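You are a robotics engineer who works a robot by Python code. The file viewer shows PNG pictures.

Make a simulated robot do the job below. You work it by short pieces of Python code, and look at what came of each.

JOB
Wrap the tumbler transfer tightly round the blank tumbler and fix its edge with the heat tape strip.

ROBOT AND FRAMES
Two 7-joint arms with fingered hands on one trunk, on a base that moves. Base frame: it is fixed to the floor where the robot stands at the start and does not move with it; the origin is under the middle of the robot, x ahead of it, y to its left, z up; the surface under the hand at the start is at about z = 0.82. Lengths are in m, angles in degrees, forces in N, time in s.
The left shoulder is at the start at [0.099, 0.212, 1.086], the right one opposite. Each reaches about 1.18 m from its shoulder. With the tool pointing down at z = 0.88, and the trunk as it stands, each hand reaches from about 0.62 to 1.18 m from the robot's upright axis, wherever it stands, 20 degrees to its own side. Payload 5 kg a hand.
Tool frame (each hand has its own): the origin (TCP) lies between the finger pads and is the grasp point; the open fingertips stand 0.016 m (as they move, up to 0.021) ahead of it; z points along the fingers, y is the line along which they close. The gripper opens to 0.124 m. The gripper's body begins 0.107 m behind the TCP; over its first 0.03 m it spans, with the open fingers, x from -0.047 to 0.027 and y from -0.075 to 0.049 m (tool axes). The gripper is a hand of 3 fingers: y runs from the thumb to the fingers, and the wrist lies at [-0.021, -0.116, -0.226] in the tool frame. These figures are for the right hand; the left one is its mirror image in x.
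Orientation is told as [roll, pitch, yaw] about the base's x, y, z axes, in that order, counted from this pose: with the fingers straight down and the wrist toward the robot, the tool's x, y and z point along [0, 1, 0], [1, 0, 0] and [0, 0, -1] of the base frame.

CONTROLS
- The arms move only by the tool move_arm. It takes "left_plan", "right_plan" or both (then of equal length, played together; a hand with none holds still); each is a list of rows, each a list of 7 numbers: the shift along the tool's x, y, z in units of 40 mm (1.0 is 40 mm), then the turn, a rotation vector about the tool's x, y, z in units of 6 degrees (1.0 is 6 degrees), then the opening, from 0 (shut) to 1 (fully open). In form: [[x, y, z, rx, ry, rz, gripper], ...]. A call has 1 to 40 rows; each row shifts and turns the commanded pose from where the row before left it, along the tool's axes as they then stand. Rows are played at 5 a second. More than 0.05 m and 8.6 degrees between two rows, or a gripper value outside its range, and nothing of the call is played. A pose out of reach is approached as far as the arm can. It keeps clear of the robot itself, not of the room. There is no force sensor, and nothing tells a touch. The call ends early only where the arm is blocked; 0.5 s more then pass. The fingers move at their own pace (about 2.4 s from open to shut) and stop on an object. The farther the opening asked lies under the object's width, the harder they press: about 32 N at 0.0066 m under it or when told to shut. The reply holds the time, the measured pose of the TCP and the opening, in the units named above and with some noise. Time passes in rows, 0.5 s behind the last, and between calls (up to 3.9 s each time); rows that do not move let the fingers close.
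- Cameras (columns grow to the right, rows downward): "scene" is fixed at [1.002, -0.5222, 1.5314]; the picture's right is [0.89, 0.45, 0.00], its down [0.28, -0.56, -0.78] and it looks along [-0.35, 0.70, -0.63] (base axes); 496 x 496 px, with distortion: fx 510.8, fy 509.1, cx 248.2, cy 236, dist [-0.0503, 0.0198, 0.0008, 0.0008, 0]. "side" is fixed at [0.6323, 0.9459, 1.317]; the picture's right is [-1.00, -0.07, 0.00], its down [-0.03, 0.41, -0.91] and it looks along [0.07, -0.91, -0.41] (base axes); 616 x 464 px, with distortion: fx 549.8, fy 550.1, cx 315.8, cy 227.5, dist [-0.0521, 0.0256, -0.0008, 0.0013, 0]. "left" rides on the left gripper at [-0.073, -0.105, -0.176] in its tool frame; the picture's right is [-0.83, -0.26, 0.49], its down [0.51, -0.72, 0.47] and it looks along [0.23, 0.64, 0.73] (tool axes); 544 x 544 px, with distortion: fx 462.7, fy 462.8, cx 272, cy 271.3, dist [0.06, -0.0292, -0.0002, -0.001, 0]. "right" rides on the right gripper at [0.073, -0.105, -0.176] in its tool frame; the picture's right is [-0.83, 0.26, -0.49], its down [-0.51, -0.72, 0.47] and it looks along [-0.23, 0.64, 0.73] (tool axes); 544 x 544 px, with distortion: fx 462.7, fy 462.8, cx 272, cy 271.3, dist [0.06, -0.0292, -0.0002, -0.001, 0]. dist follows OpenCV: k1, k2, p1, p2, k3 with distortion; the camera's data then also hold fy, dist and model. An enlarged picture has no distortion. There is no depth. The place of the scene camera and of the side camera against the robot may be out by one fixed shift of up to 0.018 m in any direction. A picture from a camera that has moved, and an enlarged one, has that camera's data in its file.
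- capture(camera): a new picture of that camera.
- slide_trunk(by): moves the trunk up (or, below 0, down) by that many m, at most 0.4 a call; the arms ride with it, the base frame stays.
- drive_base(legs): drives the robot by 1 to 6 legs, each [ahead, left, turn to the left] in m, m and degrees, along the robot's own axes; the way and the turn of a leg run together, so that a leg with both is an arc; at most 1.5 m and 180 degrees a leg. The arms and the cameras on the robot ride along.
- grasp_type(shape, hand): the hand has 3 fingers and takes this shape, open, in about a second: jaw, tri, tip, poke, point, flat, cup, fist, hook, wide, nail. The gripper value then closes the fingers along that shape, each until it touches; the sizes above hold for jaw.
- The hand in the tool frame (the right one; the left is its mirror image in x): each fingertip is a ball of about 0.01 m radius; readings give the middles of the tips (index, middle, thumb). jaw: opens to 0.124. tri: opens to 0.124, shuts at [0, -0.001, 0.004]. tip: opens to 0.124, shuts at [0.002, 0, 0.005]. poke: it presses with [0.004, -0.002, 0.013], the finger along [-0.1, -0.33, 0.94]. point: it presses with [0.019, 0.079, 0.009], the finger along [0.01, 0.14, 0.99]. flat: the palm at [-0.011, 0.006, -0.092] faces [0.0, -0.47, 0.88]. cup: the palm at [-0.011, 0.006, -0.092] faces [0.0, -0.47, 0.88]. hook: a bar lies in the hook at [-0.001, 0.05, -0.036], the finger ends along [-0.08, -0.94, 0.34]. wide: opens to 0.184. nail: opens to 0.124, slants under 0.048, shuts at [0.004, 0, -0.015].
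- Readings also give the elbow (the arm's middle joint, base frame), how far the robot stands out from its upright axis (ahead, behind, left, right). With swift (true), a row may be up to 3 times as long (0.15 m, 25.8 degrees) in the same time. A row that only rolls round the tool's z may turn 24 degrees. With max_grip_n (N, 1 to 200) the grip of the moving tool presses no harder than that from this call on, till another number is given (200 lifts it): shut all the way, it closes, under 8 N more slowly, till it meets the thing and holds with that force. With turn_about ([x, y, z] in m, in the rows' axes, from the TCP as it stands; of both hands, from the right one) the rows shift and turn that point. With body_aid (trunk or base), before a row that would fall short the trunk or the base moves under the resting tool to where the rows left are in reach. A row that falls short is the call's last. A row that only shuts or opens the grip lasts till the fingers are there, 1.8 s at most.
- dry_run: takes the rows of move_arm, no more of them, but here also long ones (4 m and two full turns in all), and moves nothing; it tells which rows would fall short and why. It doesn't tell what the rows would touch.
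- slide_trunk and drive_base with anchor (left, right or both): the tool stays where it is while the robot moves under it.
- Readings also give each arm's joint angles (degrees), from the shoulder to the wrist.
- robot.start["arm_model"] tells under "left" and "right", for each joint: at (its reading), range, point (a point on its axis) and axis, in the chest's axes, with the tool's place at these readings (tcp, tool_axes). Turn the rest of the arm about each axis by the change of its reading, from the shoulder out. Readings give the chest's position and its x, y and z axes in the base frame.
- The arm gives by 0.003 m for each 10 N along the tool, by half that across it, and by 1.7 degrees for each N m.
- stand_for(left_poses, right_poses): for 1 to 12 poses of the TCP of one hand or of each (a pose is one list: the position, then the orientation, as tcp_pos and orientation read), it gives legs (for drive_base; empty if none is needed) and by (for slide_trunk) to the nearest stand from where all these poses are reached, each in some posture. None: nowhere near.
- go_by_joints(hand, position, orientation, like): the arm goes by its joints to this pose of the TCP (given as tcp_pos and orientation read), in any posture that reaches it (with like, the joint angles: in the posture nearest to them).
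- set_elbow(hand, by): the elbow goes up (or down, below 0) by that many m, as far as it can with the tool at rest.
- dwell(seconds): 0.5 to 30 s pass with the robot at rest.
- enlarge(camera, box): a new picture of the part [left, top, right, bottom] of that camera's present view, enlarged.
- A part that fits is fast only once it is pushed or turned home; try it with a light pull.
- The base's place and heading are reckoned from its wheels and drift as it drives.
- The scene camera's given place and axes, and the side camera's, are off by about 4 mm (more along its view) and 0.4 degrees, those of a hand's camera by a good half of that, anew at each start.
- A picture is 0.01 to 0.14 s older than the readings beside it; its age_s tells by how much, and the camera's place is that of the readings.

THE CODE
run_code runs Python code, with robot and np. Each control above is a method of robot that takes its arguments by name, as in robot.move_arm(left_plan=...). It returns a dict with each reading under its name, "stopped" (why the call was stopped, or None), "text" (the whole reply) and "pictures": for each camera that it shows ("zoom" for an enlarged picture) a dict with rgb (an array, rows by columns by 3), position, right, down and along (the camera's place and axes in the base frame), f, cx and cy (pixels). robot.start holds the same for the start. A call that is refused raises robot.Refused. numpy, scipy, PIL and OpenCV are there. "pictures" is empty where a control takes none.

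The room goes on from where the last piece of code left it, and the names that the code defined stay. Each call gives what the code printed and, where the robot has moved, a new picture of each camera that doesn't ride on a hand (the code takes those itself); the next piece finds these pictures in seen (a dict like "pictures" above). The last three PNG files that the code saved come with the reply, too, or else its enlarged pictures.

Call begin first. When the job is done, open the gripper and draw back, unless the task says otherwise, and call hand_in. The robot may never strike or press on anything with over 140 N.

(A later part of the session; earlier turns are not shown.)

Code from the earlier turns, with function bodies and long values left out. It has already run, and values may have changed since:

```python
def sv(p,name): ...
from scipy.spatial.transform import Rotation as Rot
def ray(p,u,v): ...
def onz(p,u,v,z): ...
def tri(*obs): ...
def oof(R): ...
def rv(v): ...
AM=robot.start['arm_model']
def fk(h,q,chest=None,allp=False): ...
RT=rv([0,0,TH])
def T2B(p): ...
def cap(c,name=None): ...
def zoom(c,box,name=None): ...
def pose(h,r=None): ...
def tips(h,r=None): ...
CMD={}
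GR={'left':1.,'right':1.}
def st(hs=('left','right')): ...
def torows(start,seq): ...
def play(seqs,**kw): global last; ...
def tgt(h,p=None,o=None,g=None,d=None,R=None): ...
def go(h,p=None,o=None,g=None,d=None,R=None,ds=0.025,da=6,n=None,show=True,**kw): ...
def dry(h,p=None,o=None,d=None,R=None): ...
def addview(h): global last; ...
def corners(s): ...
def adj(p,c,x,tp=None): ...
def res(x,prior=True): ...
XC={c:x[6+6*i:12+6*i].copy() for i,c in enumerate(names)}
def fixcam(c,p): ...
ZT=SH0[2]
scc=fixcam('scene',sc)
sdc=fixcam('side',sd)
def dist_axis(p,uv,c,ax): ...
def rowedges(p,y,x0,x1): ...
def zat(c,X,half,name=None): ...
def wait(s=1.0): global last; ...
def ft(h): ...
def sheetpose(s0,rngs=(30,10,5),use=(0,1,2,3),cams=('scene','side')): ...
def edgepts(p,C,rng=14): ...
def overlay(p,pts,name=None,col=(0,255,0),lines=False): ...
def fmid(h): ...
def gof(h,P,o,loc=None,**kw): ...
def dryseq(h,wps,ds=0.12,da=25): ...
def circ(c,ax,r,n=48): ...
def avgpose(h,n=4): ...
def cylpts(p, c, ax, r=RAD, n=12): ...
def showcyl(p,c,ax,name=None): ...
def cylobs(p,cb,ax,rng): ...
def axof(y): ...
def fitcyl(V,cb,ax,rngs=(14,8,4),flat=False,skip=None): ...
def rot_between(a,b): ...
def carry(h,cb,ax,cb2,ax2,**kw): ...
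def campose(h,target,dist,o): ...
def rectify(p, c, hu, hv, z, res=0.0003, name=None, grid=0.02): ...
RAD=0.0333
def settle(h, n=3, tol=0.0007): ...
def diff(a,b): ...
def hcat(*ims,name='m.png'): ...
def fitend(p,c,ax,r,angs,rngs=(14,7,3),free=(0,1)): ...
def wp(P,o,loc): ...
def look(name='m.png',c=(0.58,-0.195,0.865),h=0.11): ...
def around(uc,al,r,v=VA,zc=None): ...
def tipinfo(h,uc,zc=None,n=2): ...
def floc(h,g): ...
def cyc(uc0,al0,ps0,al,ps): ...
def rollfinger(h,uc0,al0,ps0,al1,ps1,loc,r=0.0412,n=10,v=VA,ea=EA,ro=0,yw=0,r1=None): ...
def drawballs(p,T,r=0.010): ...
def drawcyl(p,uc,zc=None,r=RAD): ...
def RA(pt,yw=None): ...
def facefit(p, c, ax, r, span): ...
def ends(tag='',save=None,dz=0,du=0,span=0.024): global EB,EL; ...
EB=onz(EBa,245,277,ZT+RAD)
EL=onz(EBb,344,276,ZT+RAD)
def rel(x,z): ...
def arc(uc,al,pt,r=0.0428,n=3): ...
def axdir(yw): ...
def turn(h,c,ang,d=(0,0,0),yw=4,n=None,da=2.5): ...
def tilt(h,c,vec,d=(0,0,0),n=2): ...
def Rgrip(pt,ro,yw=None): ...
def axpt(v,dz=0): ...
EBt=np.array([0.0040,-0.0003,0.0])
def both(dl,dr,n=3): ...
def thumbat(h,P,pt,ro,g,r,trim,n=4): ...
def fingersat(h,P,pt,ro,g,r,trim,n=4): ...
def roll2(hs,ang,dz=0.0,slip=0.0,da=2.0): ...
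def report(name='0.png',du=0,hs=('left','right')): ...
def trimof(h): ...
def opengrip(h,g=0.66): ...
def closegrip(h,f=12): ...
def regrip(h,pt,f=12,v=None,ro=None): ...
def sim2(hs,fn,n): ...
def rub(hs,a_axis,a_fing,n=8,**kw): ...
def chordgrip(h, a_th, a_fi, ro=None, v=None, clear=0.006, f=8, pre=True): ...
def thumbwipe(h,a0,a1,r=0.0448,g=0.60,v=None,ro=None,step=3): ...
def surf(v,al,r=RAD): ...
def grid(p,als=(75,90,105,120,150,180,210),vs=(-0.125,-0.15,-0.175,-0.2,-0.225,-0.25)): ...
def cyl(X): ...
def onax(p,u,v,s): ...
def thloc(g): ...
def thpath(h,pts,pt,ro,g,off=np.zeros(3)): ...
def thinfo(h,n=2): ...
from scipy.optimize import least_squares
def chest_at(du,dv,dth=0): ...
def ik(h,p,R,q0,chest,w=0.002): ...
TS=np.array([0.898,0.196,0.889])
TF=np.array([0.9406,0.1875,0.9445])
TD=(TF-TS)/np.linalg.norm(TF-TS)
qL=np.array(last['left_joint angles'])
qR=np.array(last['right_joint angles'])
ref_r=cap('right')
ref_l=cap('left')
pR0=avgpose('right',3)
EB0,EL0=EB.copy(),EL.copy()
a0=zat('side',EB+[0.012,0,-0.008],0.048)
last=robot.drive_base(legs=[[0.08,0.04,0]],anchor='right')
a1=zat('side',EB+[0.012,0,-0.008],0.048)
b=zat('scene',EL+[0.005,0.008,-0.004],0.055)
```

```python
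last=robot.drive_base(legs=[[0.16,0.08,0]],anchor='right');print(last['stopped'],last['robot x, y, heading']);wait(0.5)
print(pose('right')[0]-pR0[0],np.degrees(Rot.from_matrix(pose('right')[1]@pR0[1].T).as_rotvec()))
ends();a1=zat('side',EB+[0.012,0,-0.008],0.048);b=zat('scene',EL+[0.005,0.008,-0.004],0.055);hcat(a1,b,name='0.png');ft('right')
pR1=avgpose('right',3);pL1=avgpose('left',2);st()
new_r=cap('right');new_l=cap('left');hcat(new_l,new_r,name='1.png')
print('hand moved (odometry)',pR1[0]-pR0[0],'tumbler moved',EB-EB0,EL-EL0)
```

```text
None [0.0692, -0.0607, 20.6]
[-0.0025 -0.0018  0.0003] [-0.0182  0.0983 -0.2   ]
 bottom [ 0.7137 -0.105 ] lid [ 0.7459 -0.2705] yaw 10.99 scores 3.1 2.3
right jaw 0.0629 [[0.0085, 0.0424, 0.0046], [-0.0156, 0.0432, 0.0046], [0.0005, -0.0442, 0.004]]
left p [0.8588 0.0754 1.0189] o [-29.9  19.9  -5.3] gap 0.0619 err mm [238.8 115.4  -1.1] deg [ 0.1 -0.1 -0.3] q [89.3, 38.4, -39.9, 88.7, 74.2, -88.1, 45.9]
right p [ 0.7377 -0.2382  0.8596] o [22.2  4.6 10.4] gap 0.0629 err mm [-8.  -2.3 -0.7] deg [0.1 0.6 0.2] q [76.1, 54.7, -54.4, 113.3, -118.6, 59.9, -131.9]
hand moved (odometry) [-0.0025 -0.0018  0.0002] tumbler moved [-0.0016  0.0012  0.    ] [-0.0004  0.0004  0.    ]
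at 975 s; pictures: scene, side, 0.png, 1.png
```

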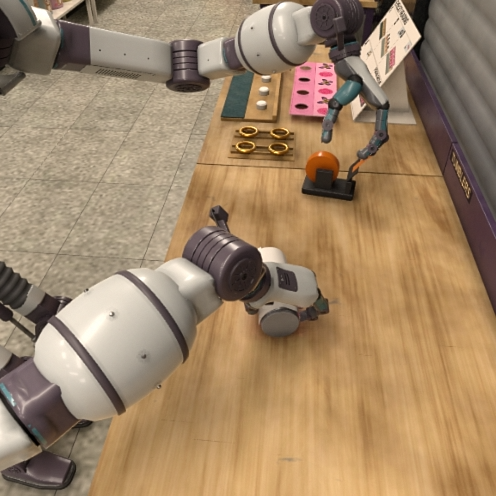

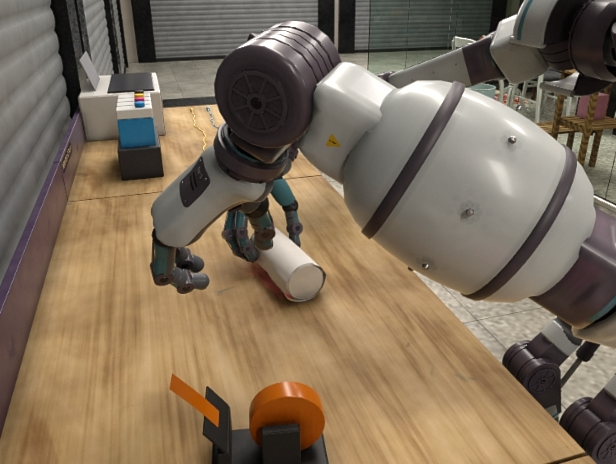

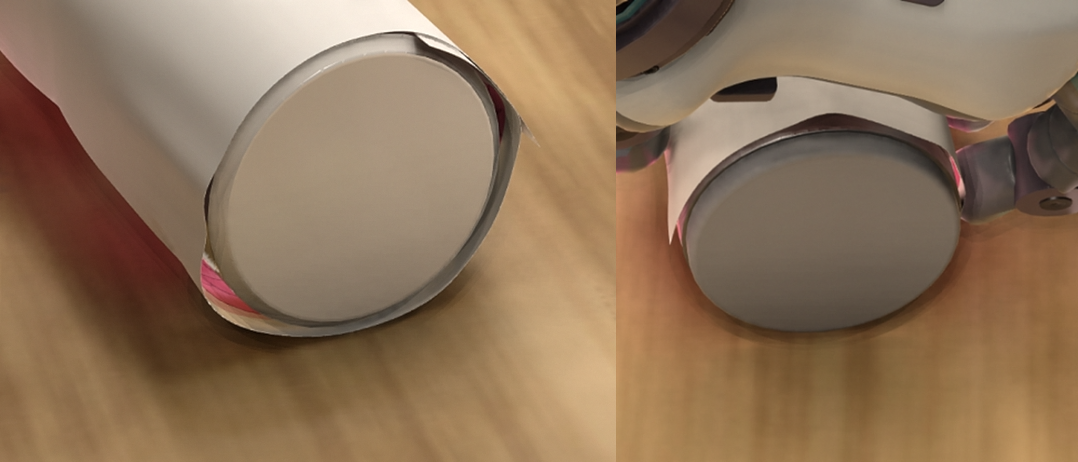

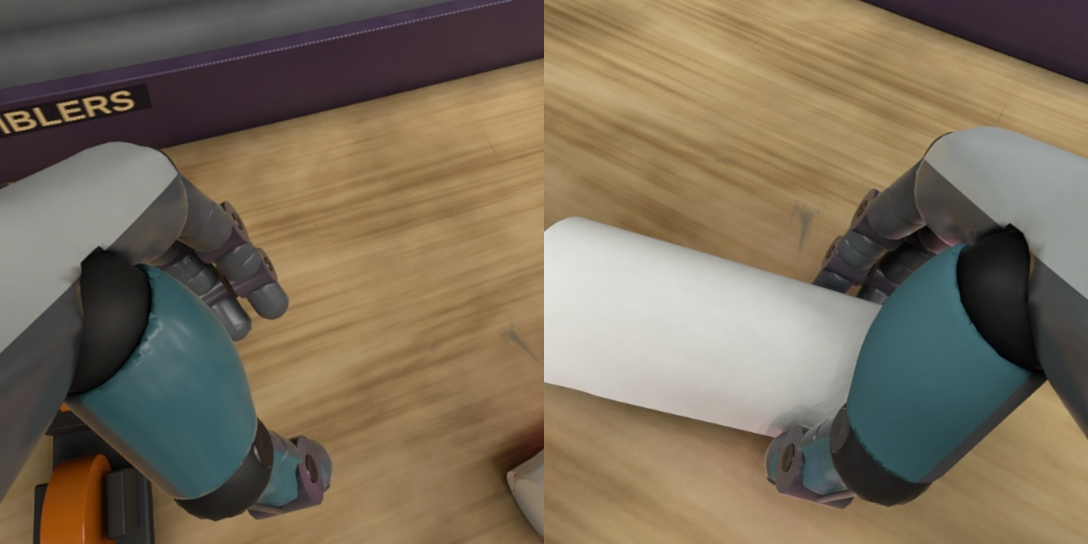

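```python
dW=np.array([-0.0018,-0.0024,0])
for c in ('scene','side'): XC[c][:3]+=dW
for p_ in (scc,sdc): p_['position']=np.array(p_['position'])+dW
TS+=dW;TF+=dW;EB+=dW;EL+=dW
CMD['right']=(pR1[0]+EBt,pR1[1]);CMD['left']=(pL1[0]+np.array([0.0014,0.0007,0.0022]),pL1[1])
YT=10.9;ends();T=thinfo('right',1)
du=roll2(['right'],13);wait(0.5);ends(du=du);T=thinfo('right',2);print(T[:,2]-ZT)
a1=zat('side',EB+[0.012,0,-0.008],0.048);b=zat('scene',EL+[0.005,0.008,-0.004],0.055);hcat(a1,b,name='0.png')
last=robot.grasp_type(shape='tip',hand='left');GR['left']=1.0;ft('left');print(last['left_finger_gap'])
go('left',g=0.25);ft('left')
a=cap('left');b=zat('side',pose('left')[0]+[0,0,0.03],0.09);c=zat('scene',pose('left')[0]+[0,0,0.03],0.1);hcat(a,b,c,name='1.png')
```

```text
bottom [ 0.7119 -0.107 ] lid [ 0.7437 -0.2729] yaw 10.83 scores 2.9 2.3
right [('I', {'s': 124.4, 'al': 269.8, 'r': 42.9}), ('M', {'s': 146.7, 'al': 281.8, 'r': 43.7}), ('T', {'s': 131.4, 'al': 96.1, 'r': 44.0})]
 bottom [ 0.72   -0.1062] lid [ 0.7521 -0.2717] yaw 10.99 scores 3.0 2.6
right [('I', {'s': 123.8, 'al': 281.8, 'r': 43.5}), ('M', {'s': 146.0, 'al': 293.9, 'r': 44.1}), ('T', {'s': 130.5, 'al': 109.9, 'r': 43.4})]
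[0.0244 0.0154 0.0481]
left tip 0.1099 [[0.0006, 0.07, 0.0035], [0.0132, -0.0042, -0.0519], [-0.0006, -0.0699, 0.0021]]
0.1099
left p [0.8599 0.0767 1.0191] o [-29.9  19.9  -5.3] gap 0.0308 err mm [-0.3  0.6 -2. ] deg [ 0. -0.  0.] q [89.3, 38.4, -39.9, 88.6, 74.2, -88.1, 45.8]
left tip 0.0308 [[-0.0025, 0.0245, 0.0041], [0.013, -0.0034, -0.0573], [-0.0004, -0.0264, 0.0043]]
at 985 s; pictures: scene, side, 0.png, 1.png
```

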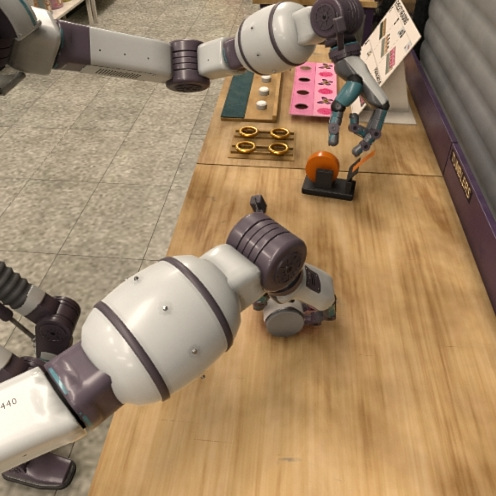

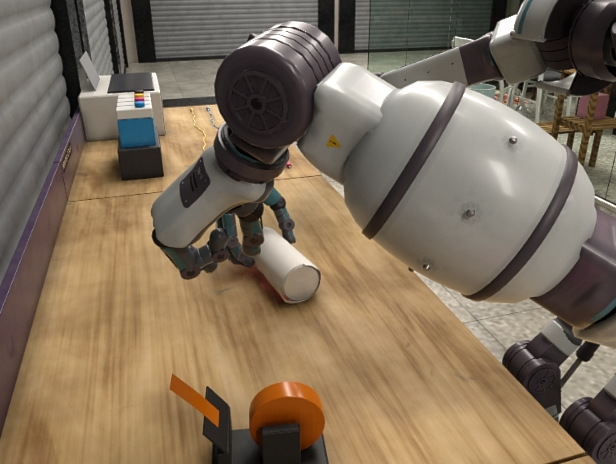

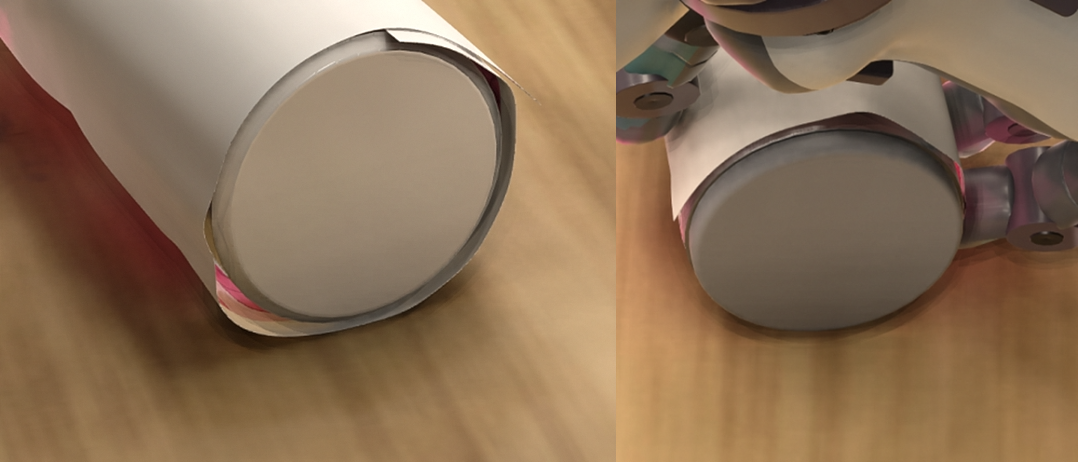

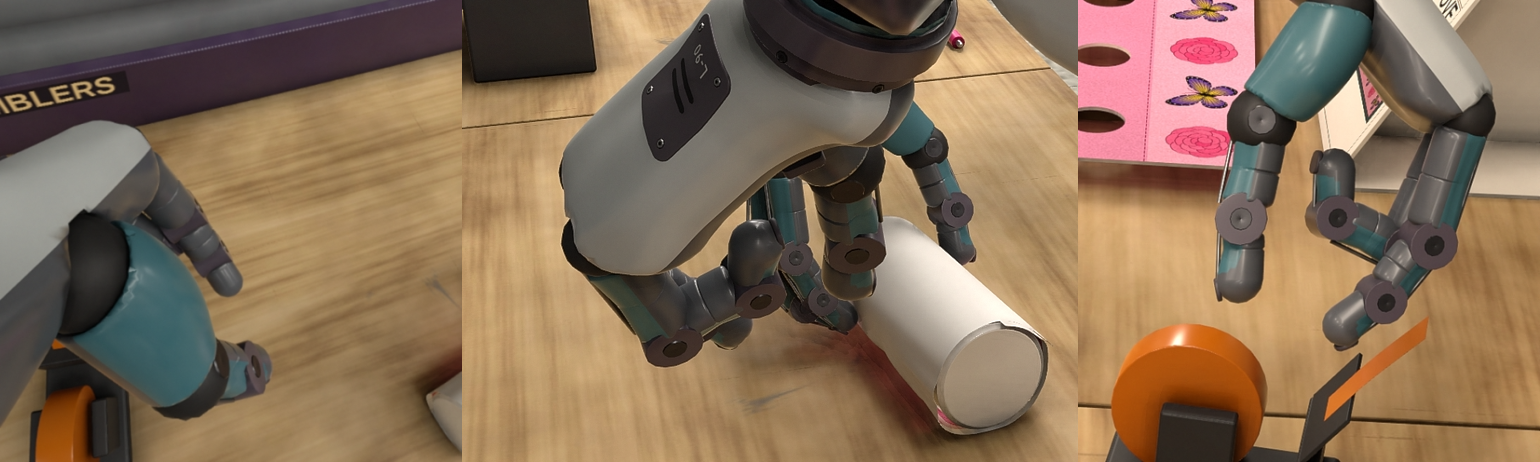

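```python
TW=np.array([0.17,0.985,0]);TW-=TD*(TW@TD);TW/=np.linalg.norm(TW);TN=np.cross(TW,TD);print(TD,TW,TN)
cor=[TS+TW*0.01175,TS-TW*0.01175,TF+TW*0.01175,TF-TW*0.01175]
a=zat('side',(TS+TF)/2,0.05);b=zat('scene',(TS+TF)/2,0.05)
hcat(overlay(a,cor),overlay(b,cor),name='0.png');tpa,tpb=a,b
T=np.mean([(wait(0.5),tips('left'))[1] for i in range(3)],0)
a=zat('side',T[[0,2]].mean(0),0.04);b=zat('scene',T[[0,2]].mean(0),0.045)
def ball(p,c,r=0.01): 
    return overlay(p,circ(c,np.array(c)-p['position'],r,40),lines=True)
for t in T[[0,2]]: a=ball(a,t);b=ball(b,t)
hcat(a,b,name='1.png')
```

```text
[ 0.6044 -0.1206  0.7875] [0.1798 0.9836 0.0126] [ 0.7761 -0.1339 -0.6162]
at 987 s; pictures: scene, side, 0.png, 1.png
```

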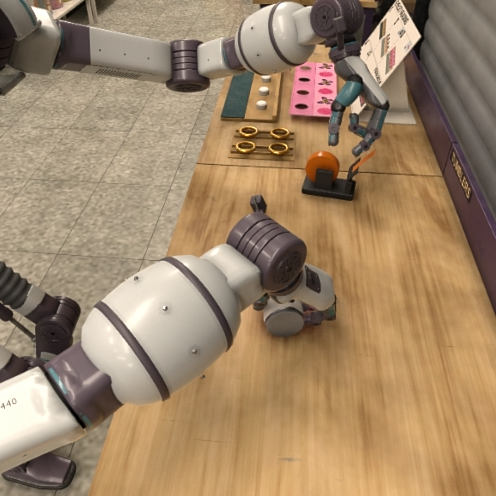

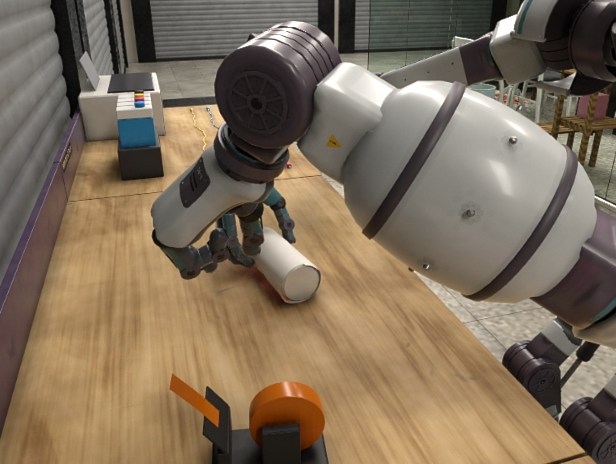

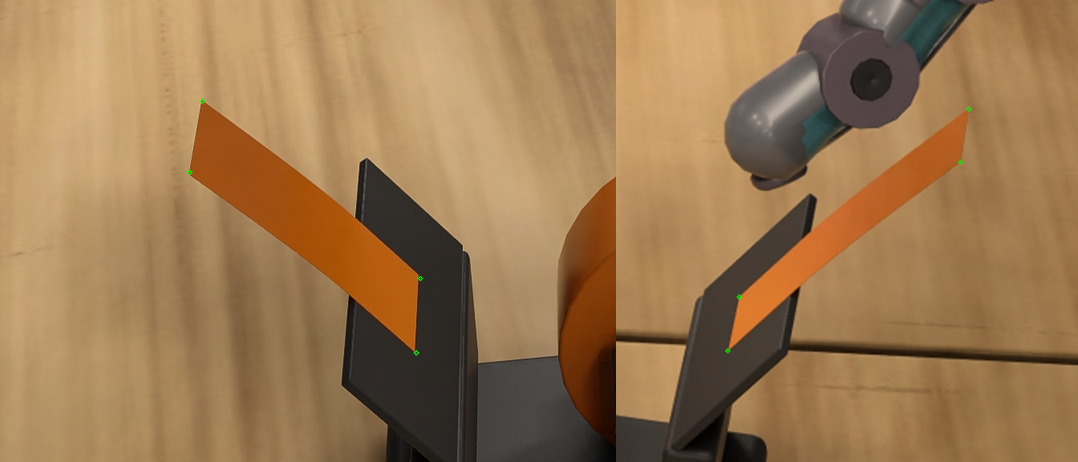

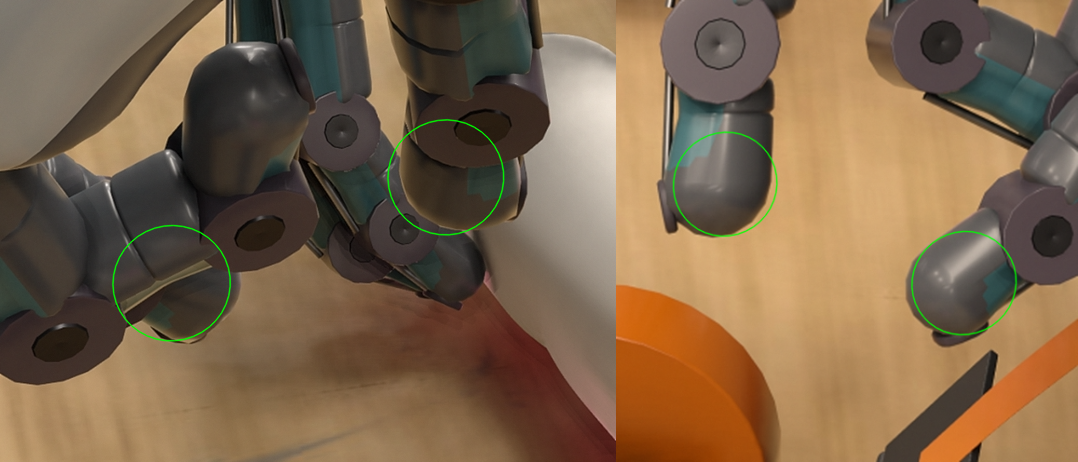

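```python
RG=Rgrip(43,-35,-9.8);TD2=np.array([np.sin(np.radians(43))*np.cos(np.radians(-9.8)),np.sin(np.radians(43))*np.sin(np.radians(-9.8)),np.cos(np.radians(43))])
PLOC=np.array([-0.0012,0,0.0045]);PG=TF-TD2*0.0065
dryseq('left',[(PG+TD2*0.05+[0,0,0.02],RG),(PG,RG)])
gof('left',PG+TD2*0.05+[0,0,0.02],RG,PLOC,ds=0.015,da=4)
gof('left',PG+TD2*0.025,RG,PLOC,ds=0.01)
ends();T=thinfo('right',1)
a=zat('side',TF+[0,0,0.0],0.05);b=zat('scene',TF,0.05);c=cap('left');hcat(a,b,c,name='0.png');print(last['chest position'])
```

```text
[2, 3] every row is in reach
left fingertips at the last pose, as now bent (base frame): [[0.818, 0.511, 0.919], [0.816, 0.559, 0.969], [0.781, 0.506, 0.953]]
left p [0.9659 0.1847 0.995 ] o [-35.   43.2  -9.8] gap 0.0308 err mm [-4.8  1.5 -3.5] deg [0.  0.2 0. ] q [114.5, 16.6, -47.0, 11.3, 74.4, -101.1, 9.1]
left p [0.9522 0.1862 0.9583] o [-34.8  43.   -9.7] gap 0.0308 err mm [-1.7  0.1 -1.9] deg [ 0.1 -0.  -0. ] q [106.5, 22.3, -44.8, 27.3, 75.6, -101.3, 15.8]
 bottom [ 0.704  -0.1074] lid [ 0.7525 -0.2721] yaw 16.42 scores -0.7 2.6
right [('I', {'s': 130.8, 'al': 280.7, 'r': 47.2}), ('M', {'s': 152.7, 'al': 292.9, 'r': 45.7}), ('T', {'s': 129.6, 'al': 111.7, 'r': 40.2})]
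[0.124, -0.0369, 1.2242]
at 993 s; pictures: scene, side, 0.png
```

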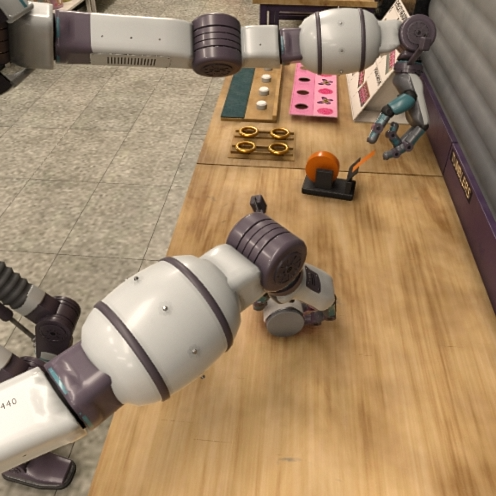

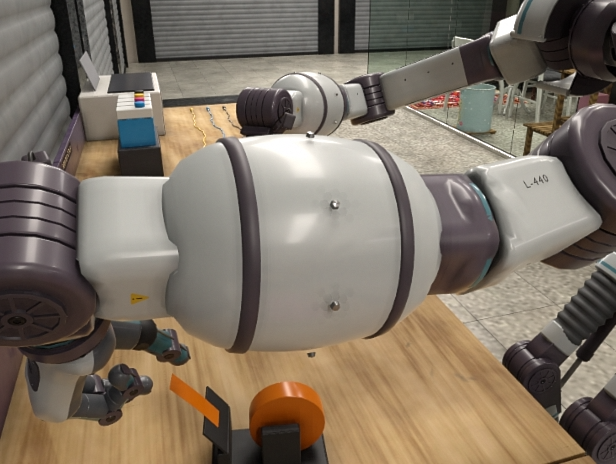

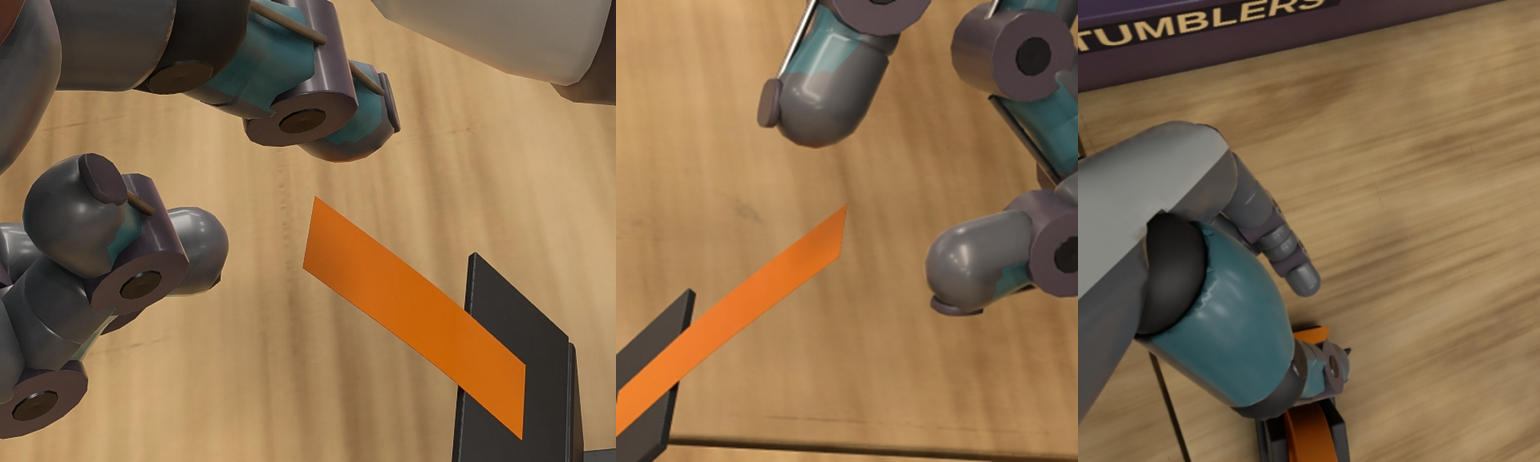

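```python
EB[:2]=(0.720,-0.1062);EL[:2]=(0.7521,-0.2717)
trimT=np.array([0.0025,0,0.0018])
gof('left',PG+trimT,RG,PLOC,ds=0.005)
go('left',g=0.10);ft('left')
T=np.mean([(wait(0.5),tips('left'))[1] for i in range(3)],0)
m=T[[0,2]].mean(0)-PG;print('mid err along d,w,n mm',np.round(np.array([m@TD2,m@TW,m@RG[:,1]])*1000,1))
a=zat('side',TF,0.04);b=zat('scene',TF,0.04);c=zoom('left',[200,300,400,500])
for t in T[[0,2]]: a=ball(a,t);b=ball(b,t);c=ball(c,t)
hcat(overlay(a,cor),overlay(b,cor),overlay(c,cor),name='0.png')
```

```text
left p [0.937  0.188  0.9426] o [-34.6  43.1  -9.7] gap 0.0308 err mm [-2.6 -1.  -1.1] deg [ 0.3  0.  -0.2] q [102.1, 25.4, -43.5, 35.5, 76.4, -101.4, 19.1]
left p [0.9371 0.1882 0.9424] o [-34.8  43.1  -9.7] gap 0.015 err mm [-2.5 -0.9 -1.3] deg [ 0.2  0.1 -0. ] q [102.2, 25.4, -43.5, 35.5, 76.4, -101.4, 19.1]
left tip 0.015 [[-0.0022, 0.0151, 0.0052], [0.013, -0.0034, -0.0573], [-0.0001, -0.0166, 0.0021]]
mid err along d,w,n mm [ 1.  -0.6 -0.3]
at 1002 s; pictures: scene, side, 0.png
```

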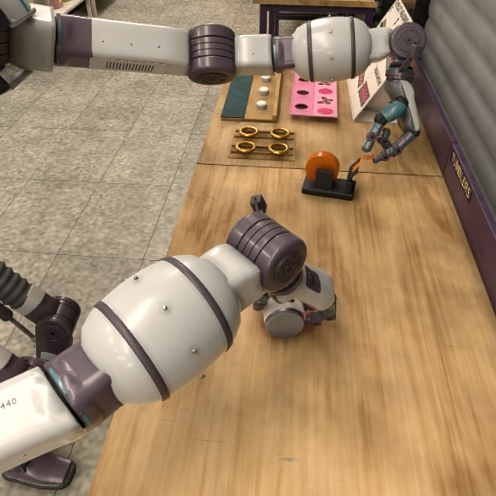

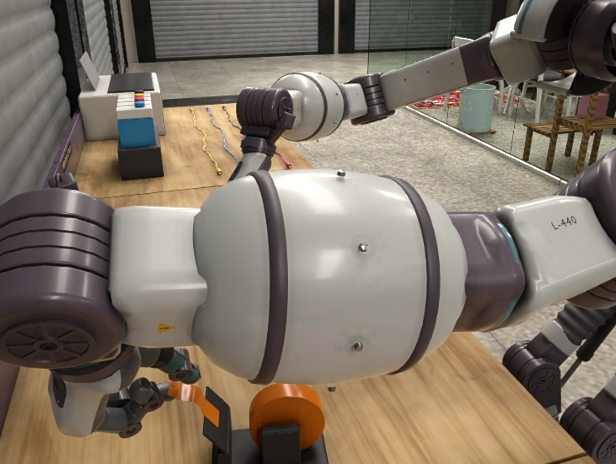

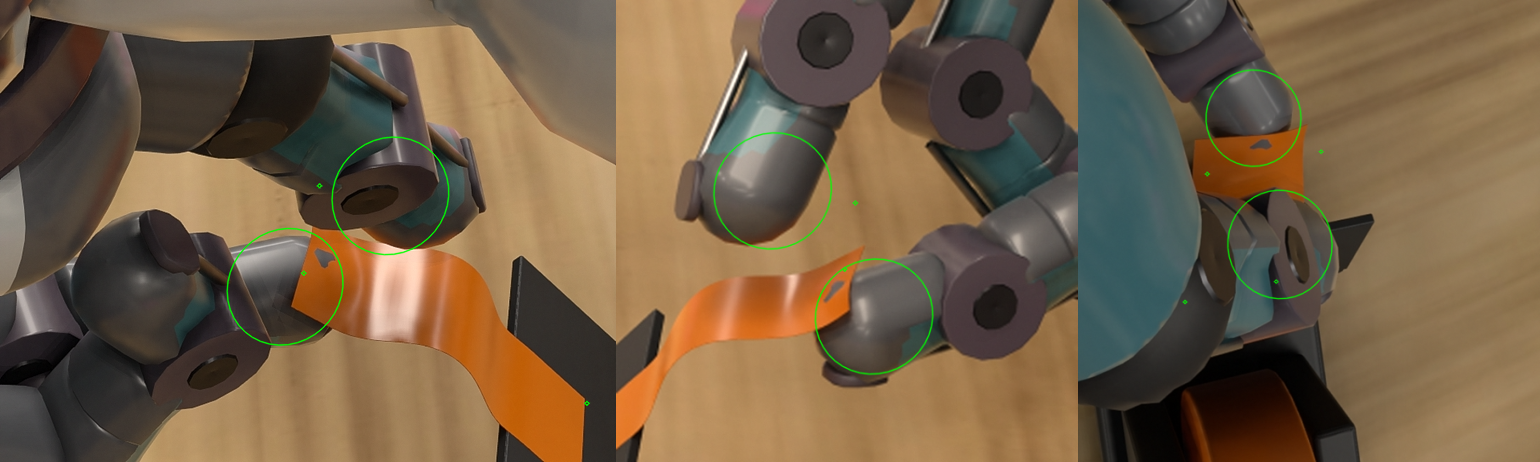

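```python
go('left',d=TD2*0.002-RG[:,1]*0.002,n=3,show=False)
a0=zat('scene',TF,0.04)
go('left',g=0.0,max_grip_n=8,show=False);wait(1.0);ft('left')
a=zat('side',TF,0.04);b=zat('scene',TF,0.04);c=zoom('left',[200,300,400,500])
hcat(a0,b,a,c,name='0.png');st(['left'])
```

```text
left tip 0.0 [[-0.0038, 0.0058, 0.0043], [0.0138, -0.0039, -0.0696], [0.0035, -0.0106, 0.0043]]
left p [0.9378 0.1887 0.9452] o [-34.7  43.2  -9.7] gap 0.0 err mm [-1.6 -0.3 -1.4] deg [ 0.2  0.2 -0.1] q [102.3, 25.5, -43.5, 35.5, 76.4, -101.7, 19.2]
at 1006 s; pictures: scene, side
```

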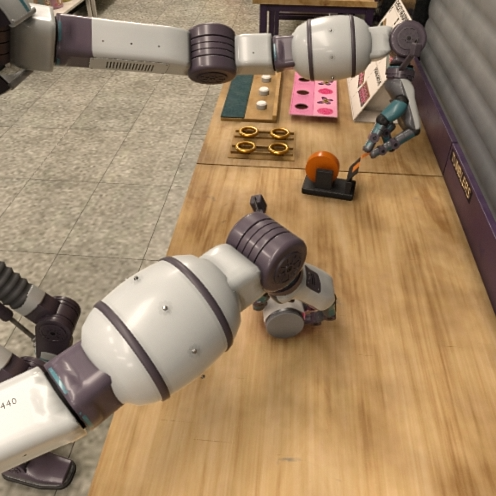

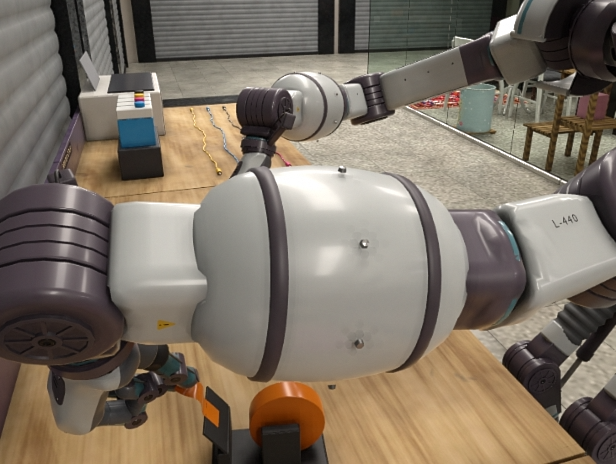

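```python
hcat(a0,b,name='0.png');hcat(a,c,name='1.png')
```

```text
at 1006 s; pictures: 0.png, 1.png
```

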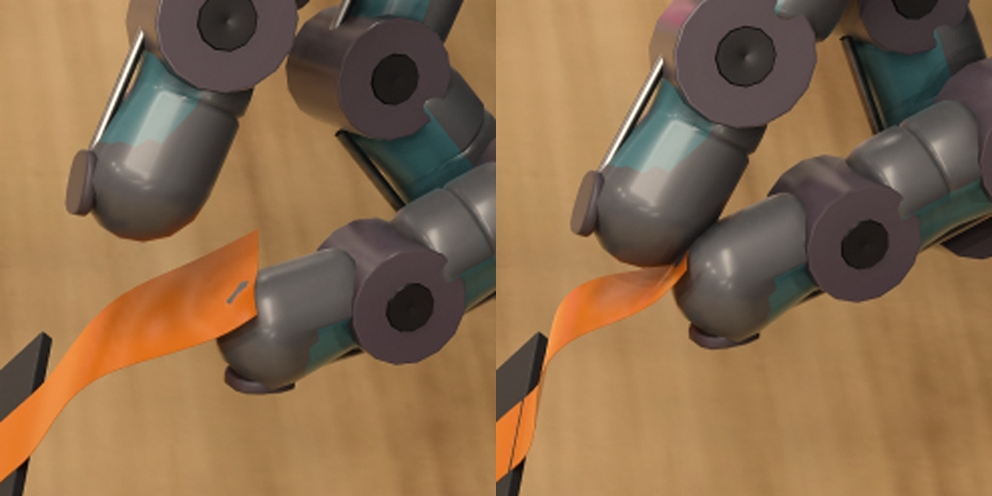

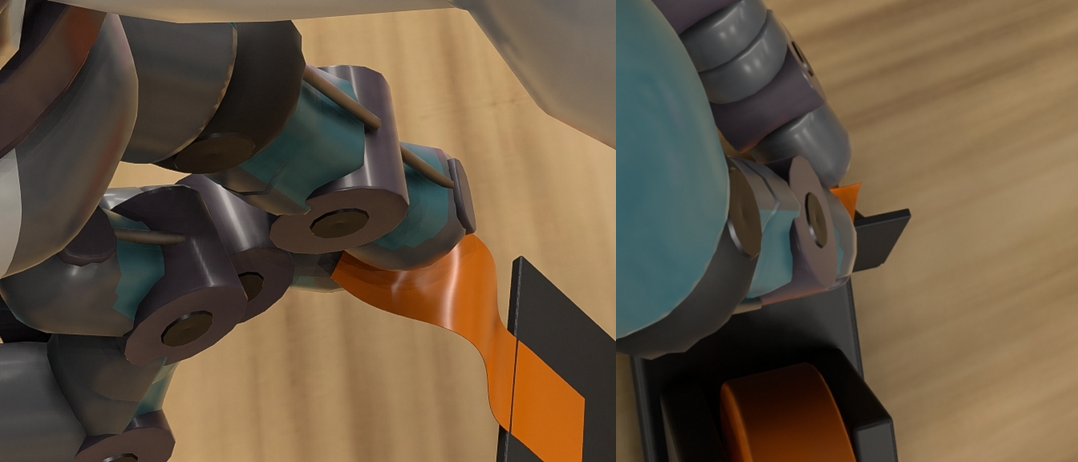

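```python
disp0=zat('scene',[0.87,0.19,0.87],0.09)
P0=TS+TD*0.022
p_,R_=CMD['left'];Pp=p_+R_@PLOC
print('pinch from plate edge',np.linalg.norm(Pp-trimT-P0))
seq=[];rad0=Pp-P0;ax_=TW
for t in np.linspace(0,1,13)[1:]:
    D=rv(-ax_*40*t);P=P0+D@rad0*(1+t*0.004/np.linalg.norm(rad0));R=D@R_;seq.append((P-R@PLOC,R,0.0))
play({'left':seq});st(['left']);ft('left')
a=zat('side',P0+[0,0,0.015],0.05);b=zat('scene',P0+[0,0,0.015],0.05);hcat(a,b,name='0.png')
```

```text
pinch from plate edge 0.04423328579547641
left p [0.9041 0.1954 0.958 ] o [-35.1   3.1 -10.3] gap 0.0 err mm [-2.7  0.6 -2.3] deg [0.1 0.1 0.1] q [77.9, 44.1, -29.8, 81.5, 80.6, -70.6, 19.1]
left tip 0.0 [[-0.0051, 0.0015, 0.0038], [0.0127, -0.0034, -0.0718], [0.0039, -0.011, 0.0037]]
at 1010 s; pictures: scene, side, 0.png
```

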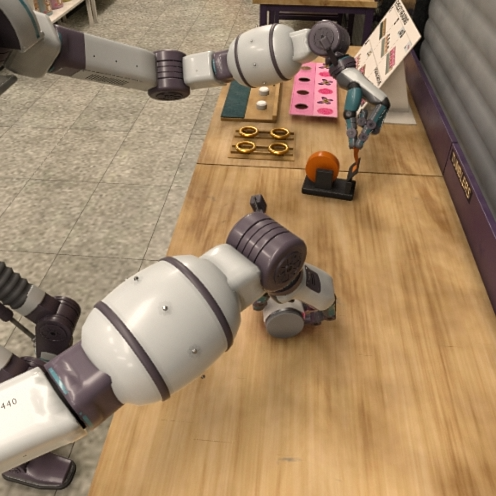

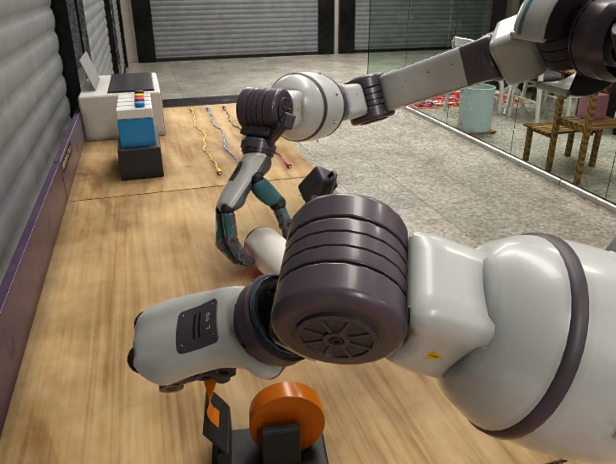

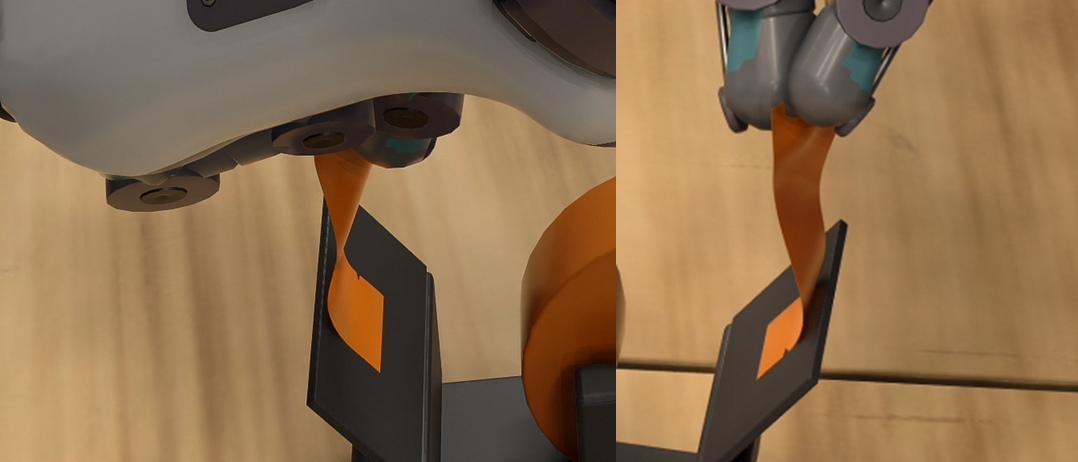

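```python
go('left',d=[-0.008,0.001,0.012],n=6,show=False)
a0=zat('scene',P0+[0,0,0.02],0.06)
go('left',d=[-0.008,0.001,0.016],n=8,show=False);ft('left')
b=zat('scene',P0+[-0.01,0,0.03],0.07);disp1=zat('scene',[0.87,0.19,0.87],0.09);hcat(a0,b,name='0.png');hcat(disp0,disp1,name='1.png')
```

```text
left tip 0.0 [[-0.0051, 0.0015, 0.0038], [0.0127, -0.0034, -0.0718], [0.0039, -0.011, 0.0037]]
at 1018 s; pictures: scene, side, 0.png, 1.png
```

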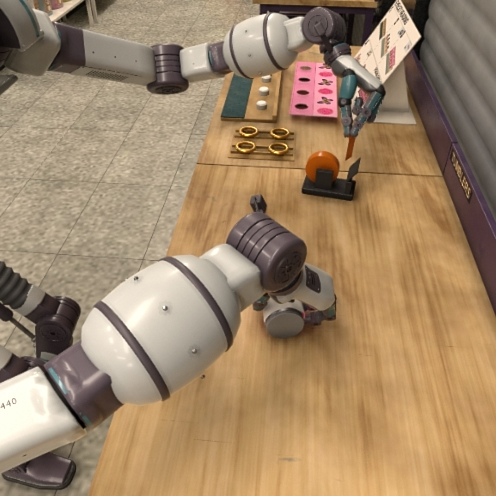

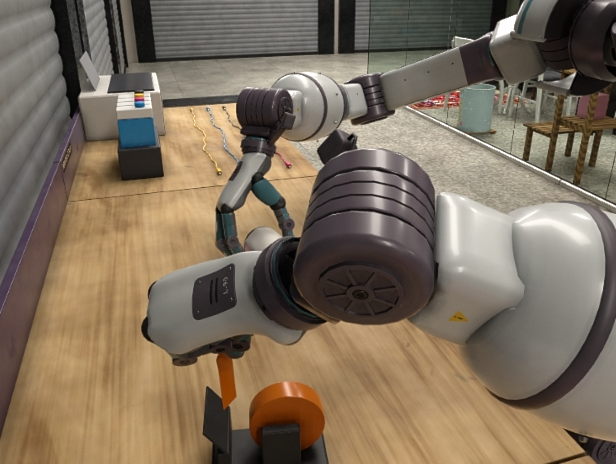

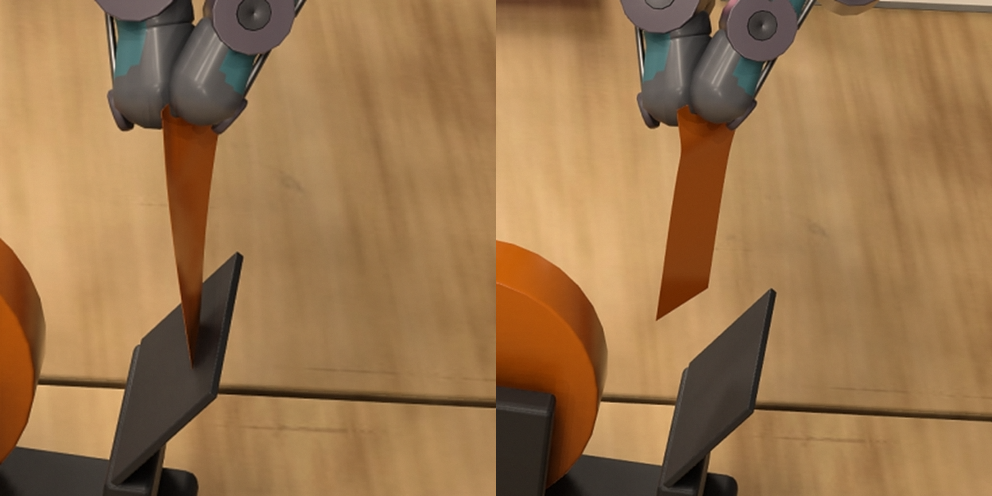

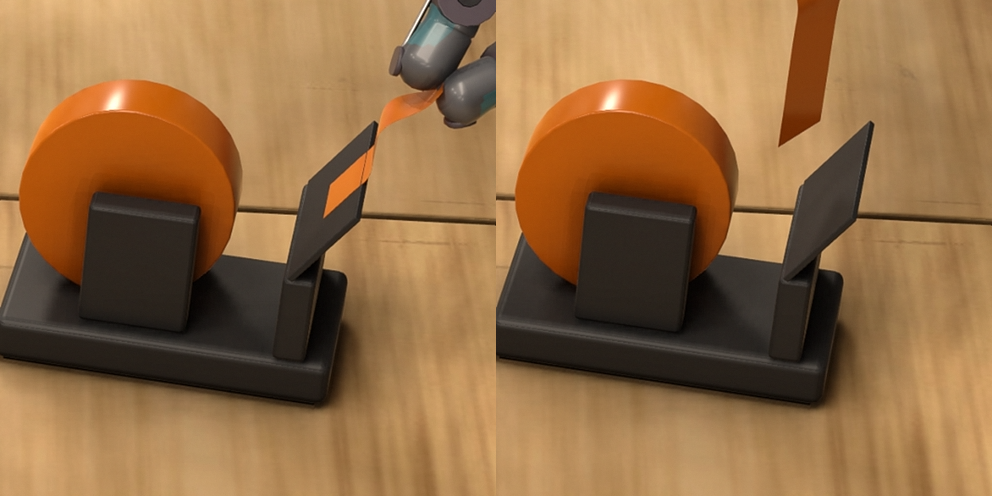

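```python
go('left',d=[-0.005,0,0.045],ds=0.01,show=False)
go('left',p=[0.76,-0.03,0.99],ds=0.015)
wait(1.0);ft('left')
Pp=pose('left')[0]
a=zat('side',Pp+[0,0,-0.03],0.06);b=zat('scene',Pp+[0,0,-0.03],0.06);c=cap('right');hcat(a,b,name='0.png');sv(c,'1.png');tpa,tpb=a,b;tpose=avgpose('left',3)
```

```text
left p [ 0.7575 -0.0296  0.9887] o [-35.2   3.2 -10.3] gap 0.0 err mm [-2.5  0.4 -1.3] deg [0.  0.2 0.1] q [74.0, 40.8, -36.8, 114.4, 63.1, -72.1, 54.4]
left tip 0.0 [[-0.0051, 0.0015, 0.0038], [0.0127, -0.0034, -0.0718], [0.0039, -0.011, 0.0037]]
at 1032 s; pictures: scene, side, 0.png, 1.png
```

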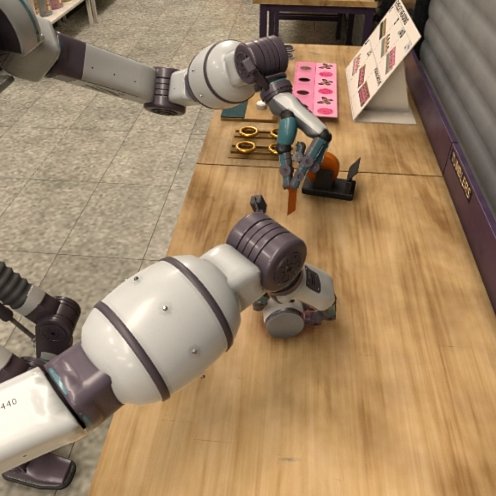

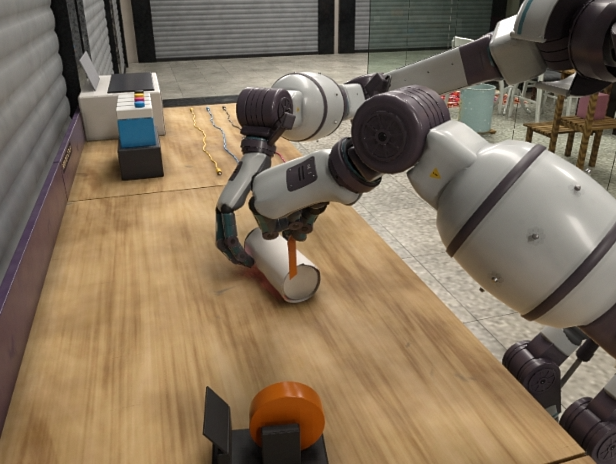

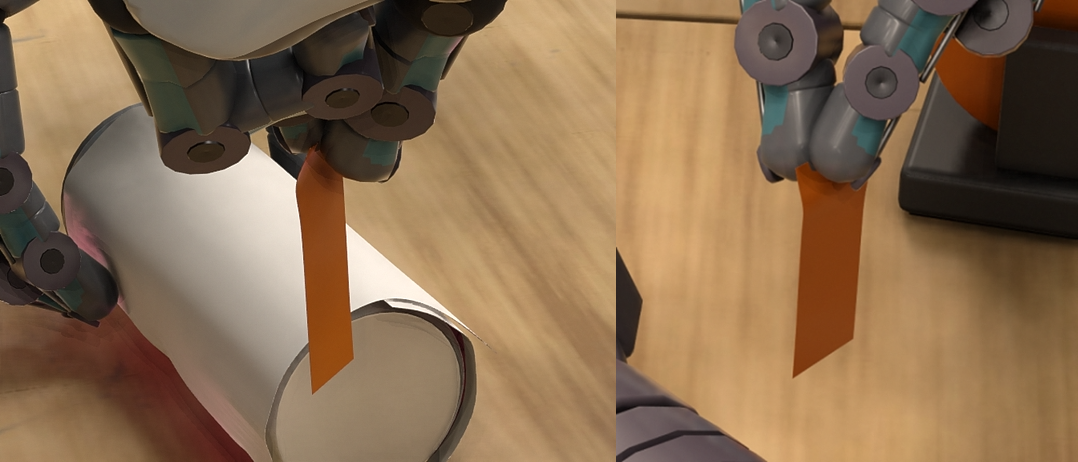

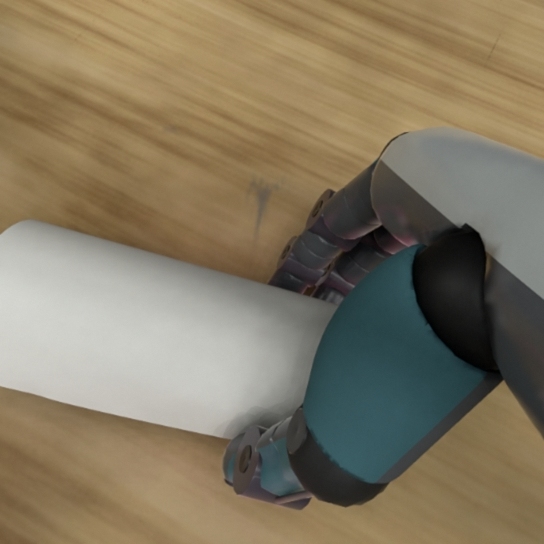

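```python
k=496/462
cL,e1=tri((tpa,312,394),(tpb,(853-616)*k,338*k));cR,e2=tri((tpa,353,358),(tpb,(793-616)*k,378*k));print(cL,e1,cR,e2,np.linalg.norm(cL-cR))
def edge_dir(pa_,a1,a2,pb_,b1,b2):
    n1=np.cross(ray(pa_,*a1)[1],ray(pa_,*a2)[1]);n2=np.cross(ray(pb_,*b1)[1],ray(pb_,*b2)[1]);d=np.cross(n1,n2);d/=np.linalg.norm(d);return d*np.sign(d[2])
dL=edge_dir(tpa,(312,394),(298,200),tpb,((853-616)*k,338*k),((866-616)*k,190*k));dR=edge_dir(tpa,(353,358),(344,185),tpb,((793-616)*k,378*k),((802-616)*k,205*k));print(dL,dR)
w_=(cL-cR)/np.linalg.norm(cL-cR);print('w',w_,w_@dL,w_@dR)
p_,R_=tpose;ftp=p_+np.array(last['left_fingertips'])@R_.T;pin=ftp[[0,2]].mean(0);E=(cL+cR)/2
print('pinch',pin,'end centre',E,'len',np.linalg.norm(pin-E),(pin-E)/np.linalg.norm(pin-E));print(ftp)
```

```text
[ 0.7614 -0.019   0.9162] [0.0008, 0.0008] [ 0.7454 -0.0366  0.9147] [0.001, 0.001] 0.02381010792181444
[ 0.0087 -0.1422  0.9898] [-0.0057 -0.1401  0.9901]
w [0.6704 0.7395 0.0612] -0.03877367773040636 -0.04683672321027143
pinch [ 0.7524 -0.0313  0.9861] end centre [ 0.7534 -0.0278  0.9154] len 0.07071861557916621 [-0.0137 -0.049   0.9987]
[[ 0.758  -0.0361  0.9883]
 [ 0.7666  0.0215  1.0399]
 [ 0.7468 -0.0265  0.9839]]
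at 1032 s; pictures: none, as the robot has not moved
```

```python
d_=(dL+dR);d_/=np.linalg.norm(d_);w2=w_-d_*(w_@d_);w2/=np.linalg.norm(w2);n_=np.cross(w2,d_);print(d_,w2,n_)
FT=R_.T@np.c_[w2,d_,n_];EE=R_.T@(E-p_)      # tape frame and end centre in tool axes
ends()
def frameT():
    ax=(EB-EL)/np.linalg.norm(EB-EL);return ax,np.cross(ax,[0,0,1])
def surfs(s,al,r=RAD):
    ax,f=frameT();a_=np.radians(al);return EB-ax*s-r*np.sin(a_)*f-r*np.cos(a_)*np.array([0,0,1.])
def tapepose(pt,Pc,x=0.028,tw=0,lean=0):
    ax,f=frameT();z=np.array([0,0,1.]);d=f*np.sin(np.radians(pt))+z*np.cos(np.radians(pt));n=np.cross(ax,d)
    F=rv(n*lean)@rv(d*tw)@np.c_[ax,d,n];R=F@FT.T
    return Pc-R@(EE+FT[:,1]*x),R
pr,Rr=pose('right');camR=pr+Rr@[0.073,-0.105,-0.176];wrR=pr+Rr@[-0.021,-0.116,-0.226]
print('right cam',camR,'wrist',wrR)
ch=chest_at(0,0);qL=np.array(last['left_joint angles'])
for tw,lean in ((0,0),(-12,0),(-12,-8),(0,-10),(-20,-5)):
    p,R=tapepose(10,surfs(0.080,97,0.0385),tw=tw,lean=lean);c=p+R@[-0.073,-0.105,-0.176];w=p+R@[0.021,-0.116,-0.226]
    q,e,a_,m=ik('left',p,R,qL,ch)
    print(tw,lean,'o',np.round(oof(R)),'cam',c,'dist',round(np.linalg.norm(c-camR),3),'wrist',w,'q',np.round(q),round(e,1),round(m), 'index',cyl(p+R@np.array(last['left_fingertips'][0])))
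```

```text
[ 0.0015 -0.1412  0.99  ] [0.6711 0.7341 0.1037] [ 0.7414 -0.6642 -0.0958]
 bottom [ 0.72   -0.1102] lid [ 0.7521 -0.2749] yaw 11.03 scores 2.4 2.6
right cam [ 0.706  -0.2442  1.0726] wrist [ 0.7177 -0.3498  1.0858]
0 0 o [-38.  10.  43.] cam [ 0.6147 -0.197   1.1034] dist 0.107 wrist [ 0.5329 -0.1299  1.0872] q [  65.   14.  -51.  123.    4. -106.  114.] 0.0 9 index {'s': np.float64(75.4), 'al': np.float64(149.8), 'r': np.float64(56.6)}
-12 0 o [-40.  11.  31.] cam [ 0.6155 -0.1712  1.1024] dist 0.12 wrist [ 0.5492 -0.0894  1.083 ] q [ 65.  19. -49. 124.  13. -95. 108.] 0.0 20 index {'s': np.float64(75.9), 'al': np.float64(150.6), 'r': np.float64(56.0)}
-12 -8 o [-47.  14.  31.] cam [ 0.6082 -0.141   1.0947] dist 0.144 wrist [ 0.5407 -0.0643  1.0629] q [ 56.  18. -43. 126.  11. -89. 106.] 0.0 18 index {'s': np.float64(69.6), 'al': np.float64(149.9), 'r': np.float64(55.2)}
0 -10 o [-47.  15.  43.] cam [ 0.6062 -0.1589  1.0975] dist 0.134 wrist [ 0.5233 -0.0982  1.0677] q [ 55.  13. -44. 126.   0. -98. 113.] 0.0 17 index {'s': np.float64(67.6), 'al': np.float64(148.9), 'r': np.float64(55.5)}
-20 -5 o [-46.  13.  22.] cam [ 0.6143 -0.1354  1.0956] dist 0.144 wrist [ 0.559  -0.0488  1.0655] q [ 59.  21. -43. 124.  18. -84. 100.] 0.0 20 index {'s': np.float64(72.4), 'al': np.float64(150.7), 'r': np.float64(55.3)}
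at 1036 s; pictures: 1555_zoom.png, 1556_zoom.png
```

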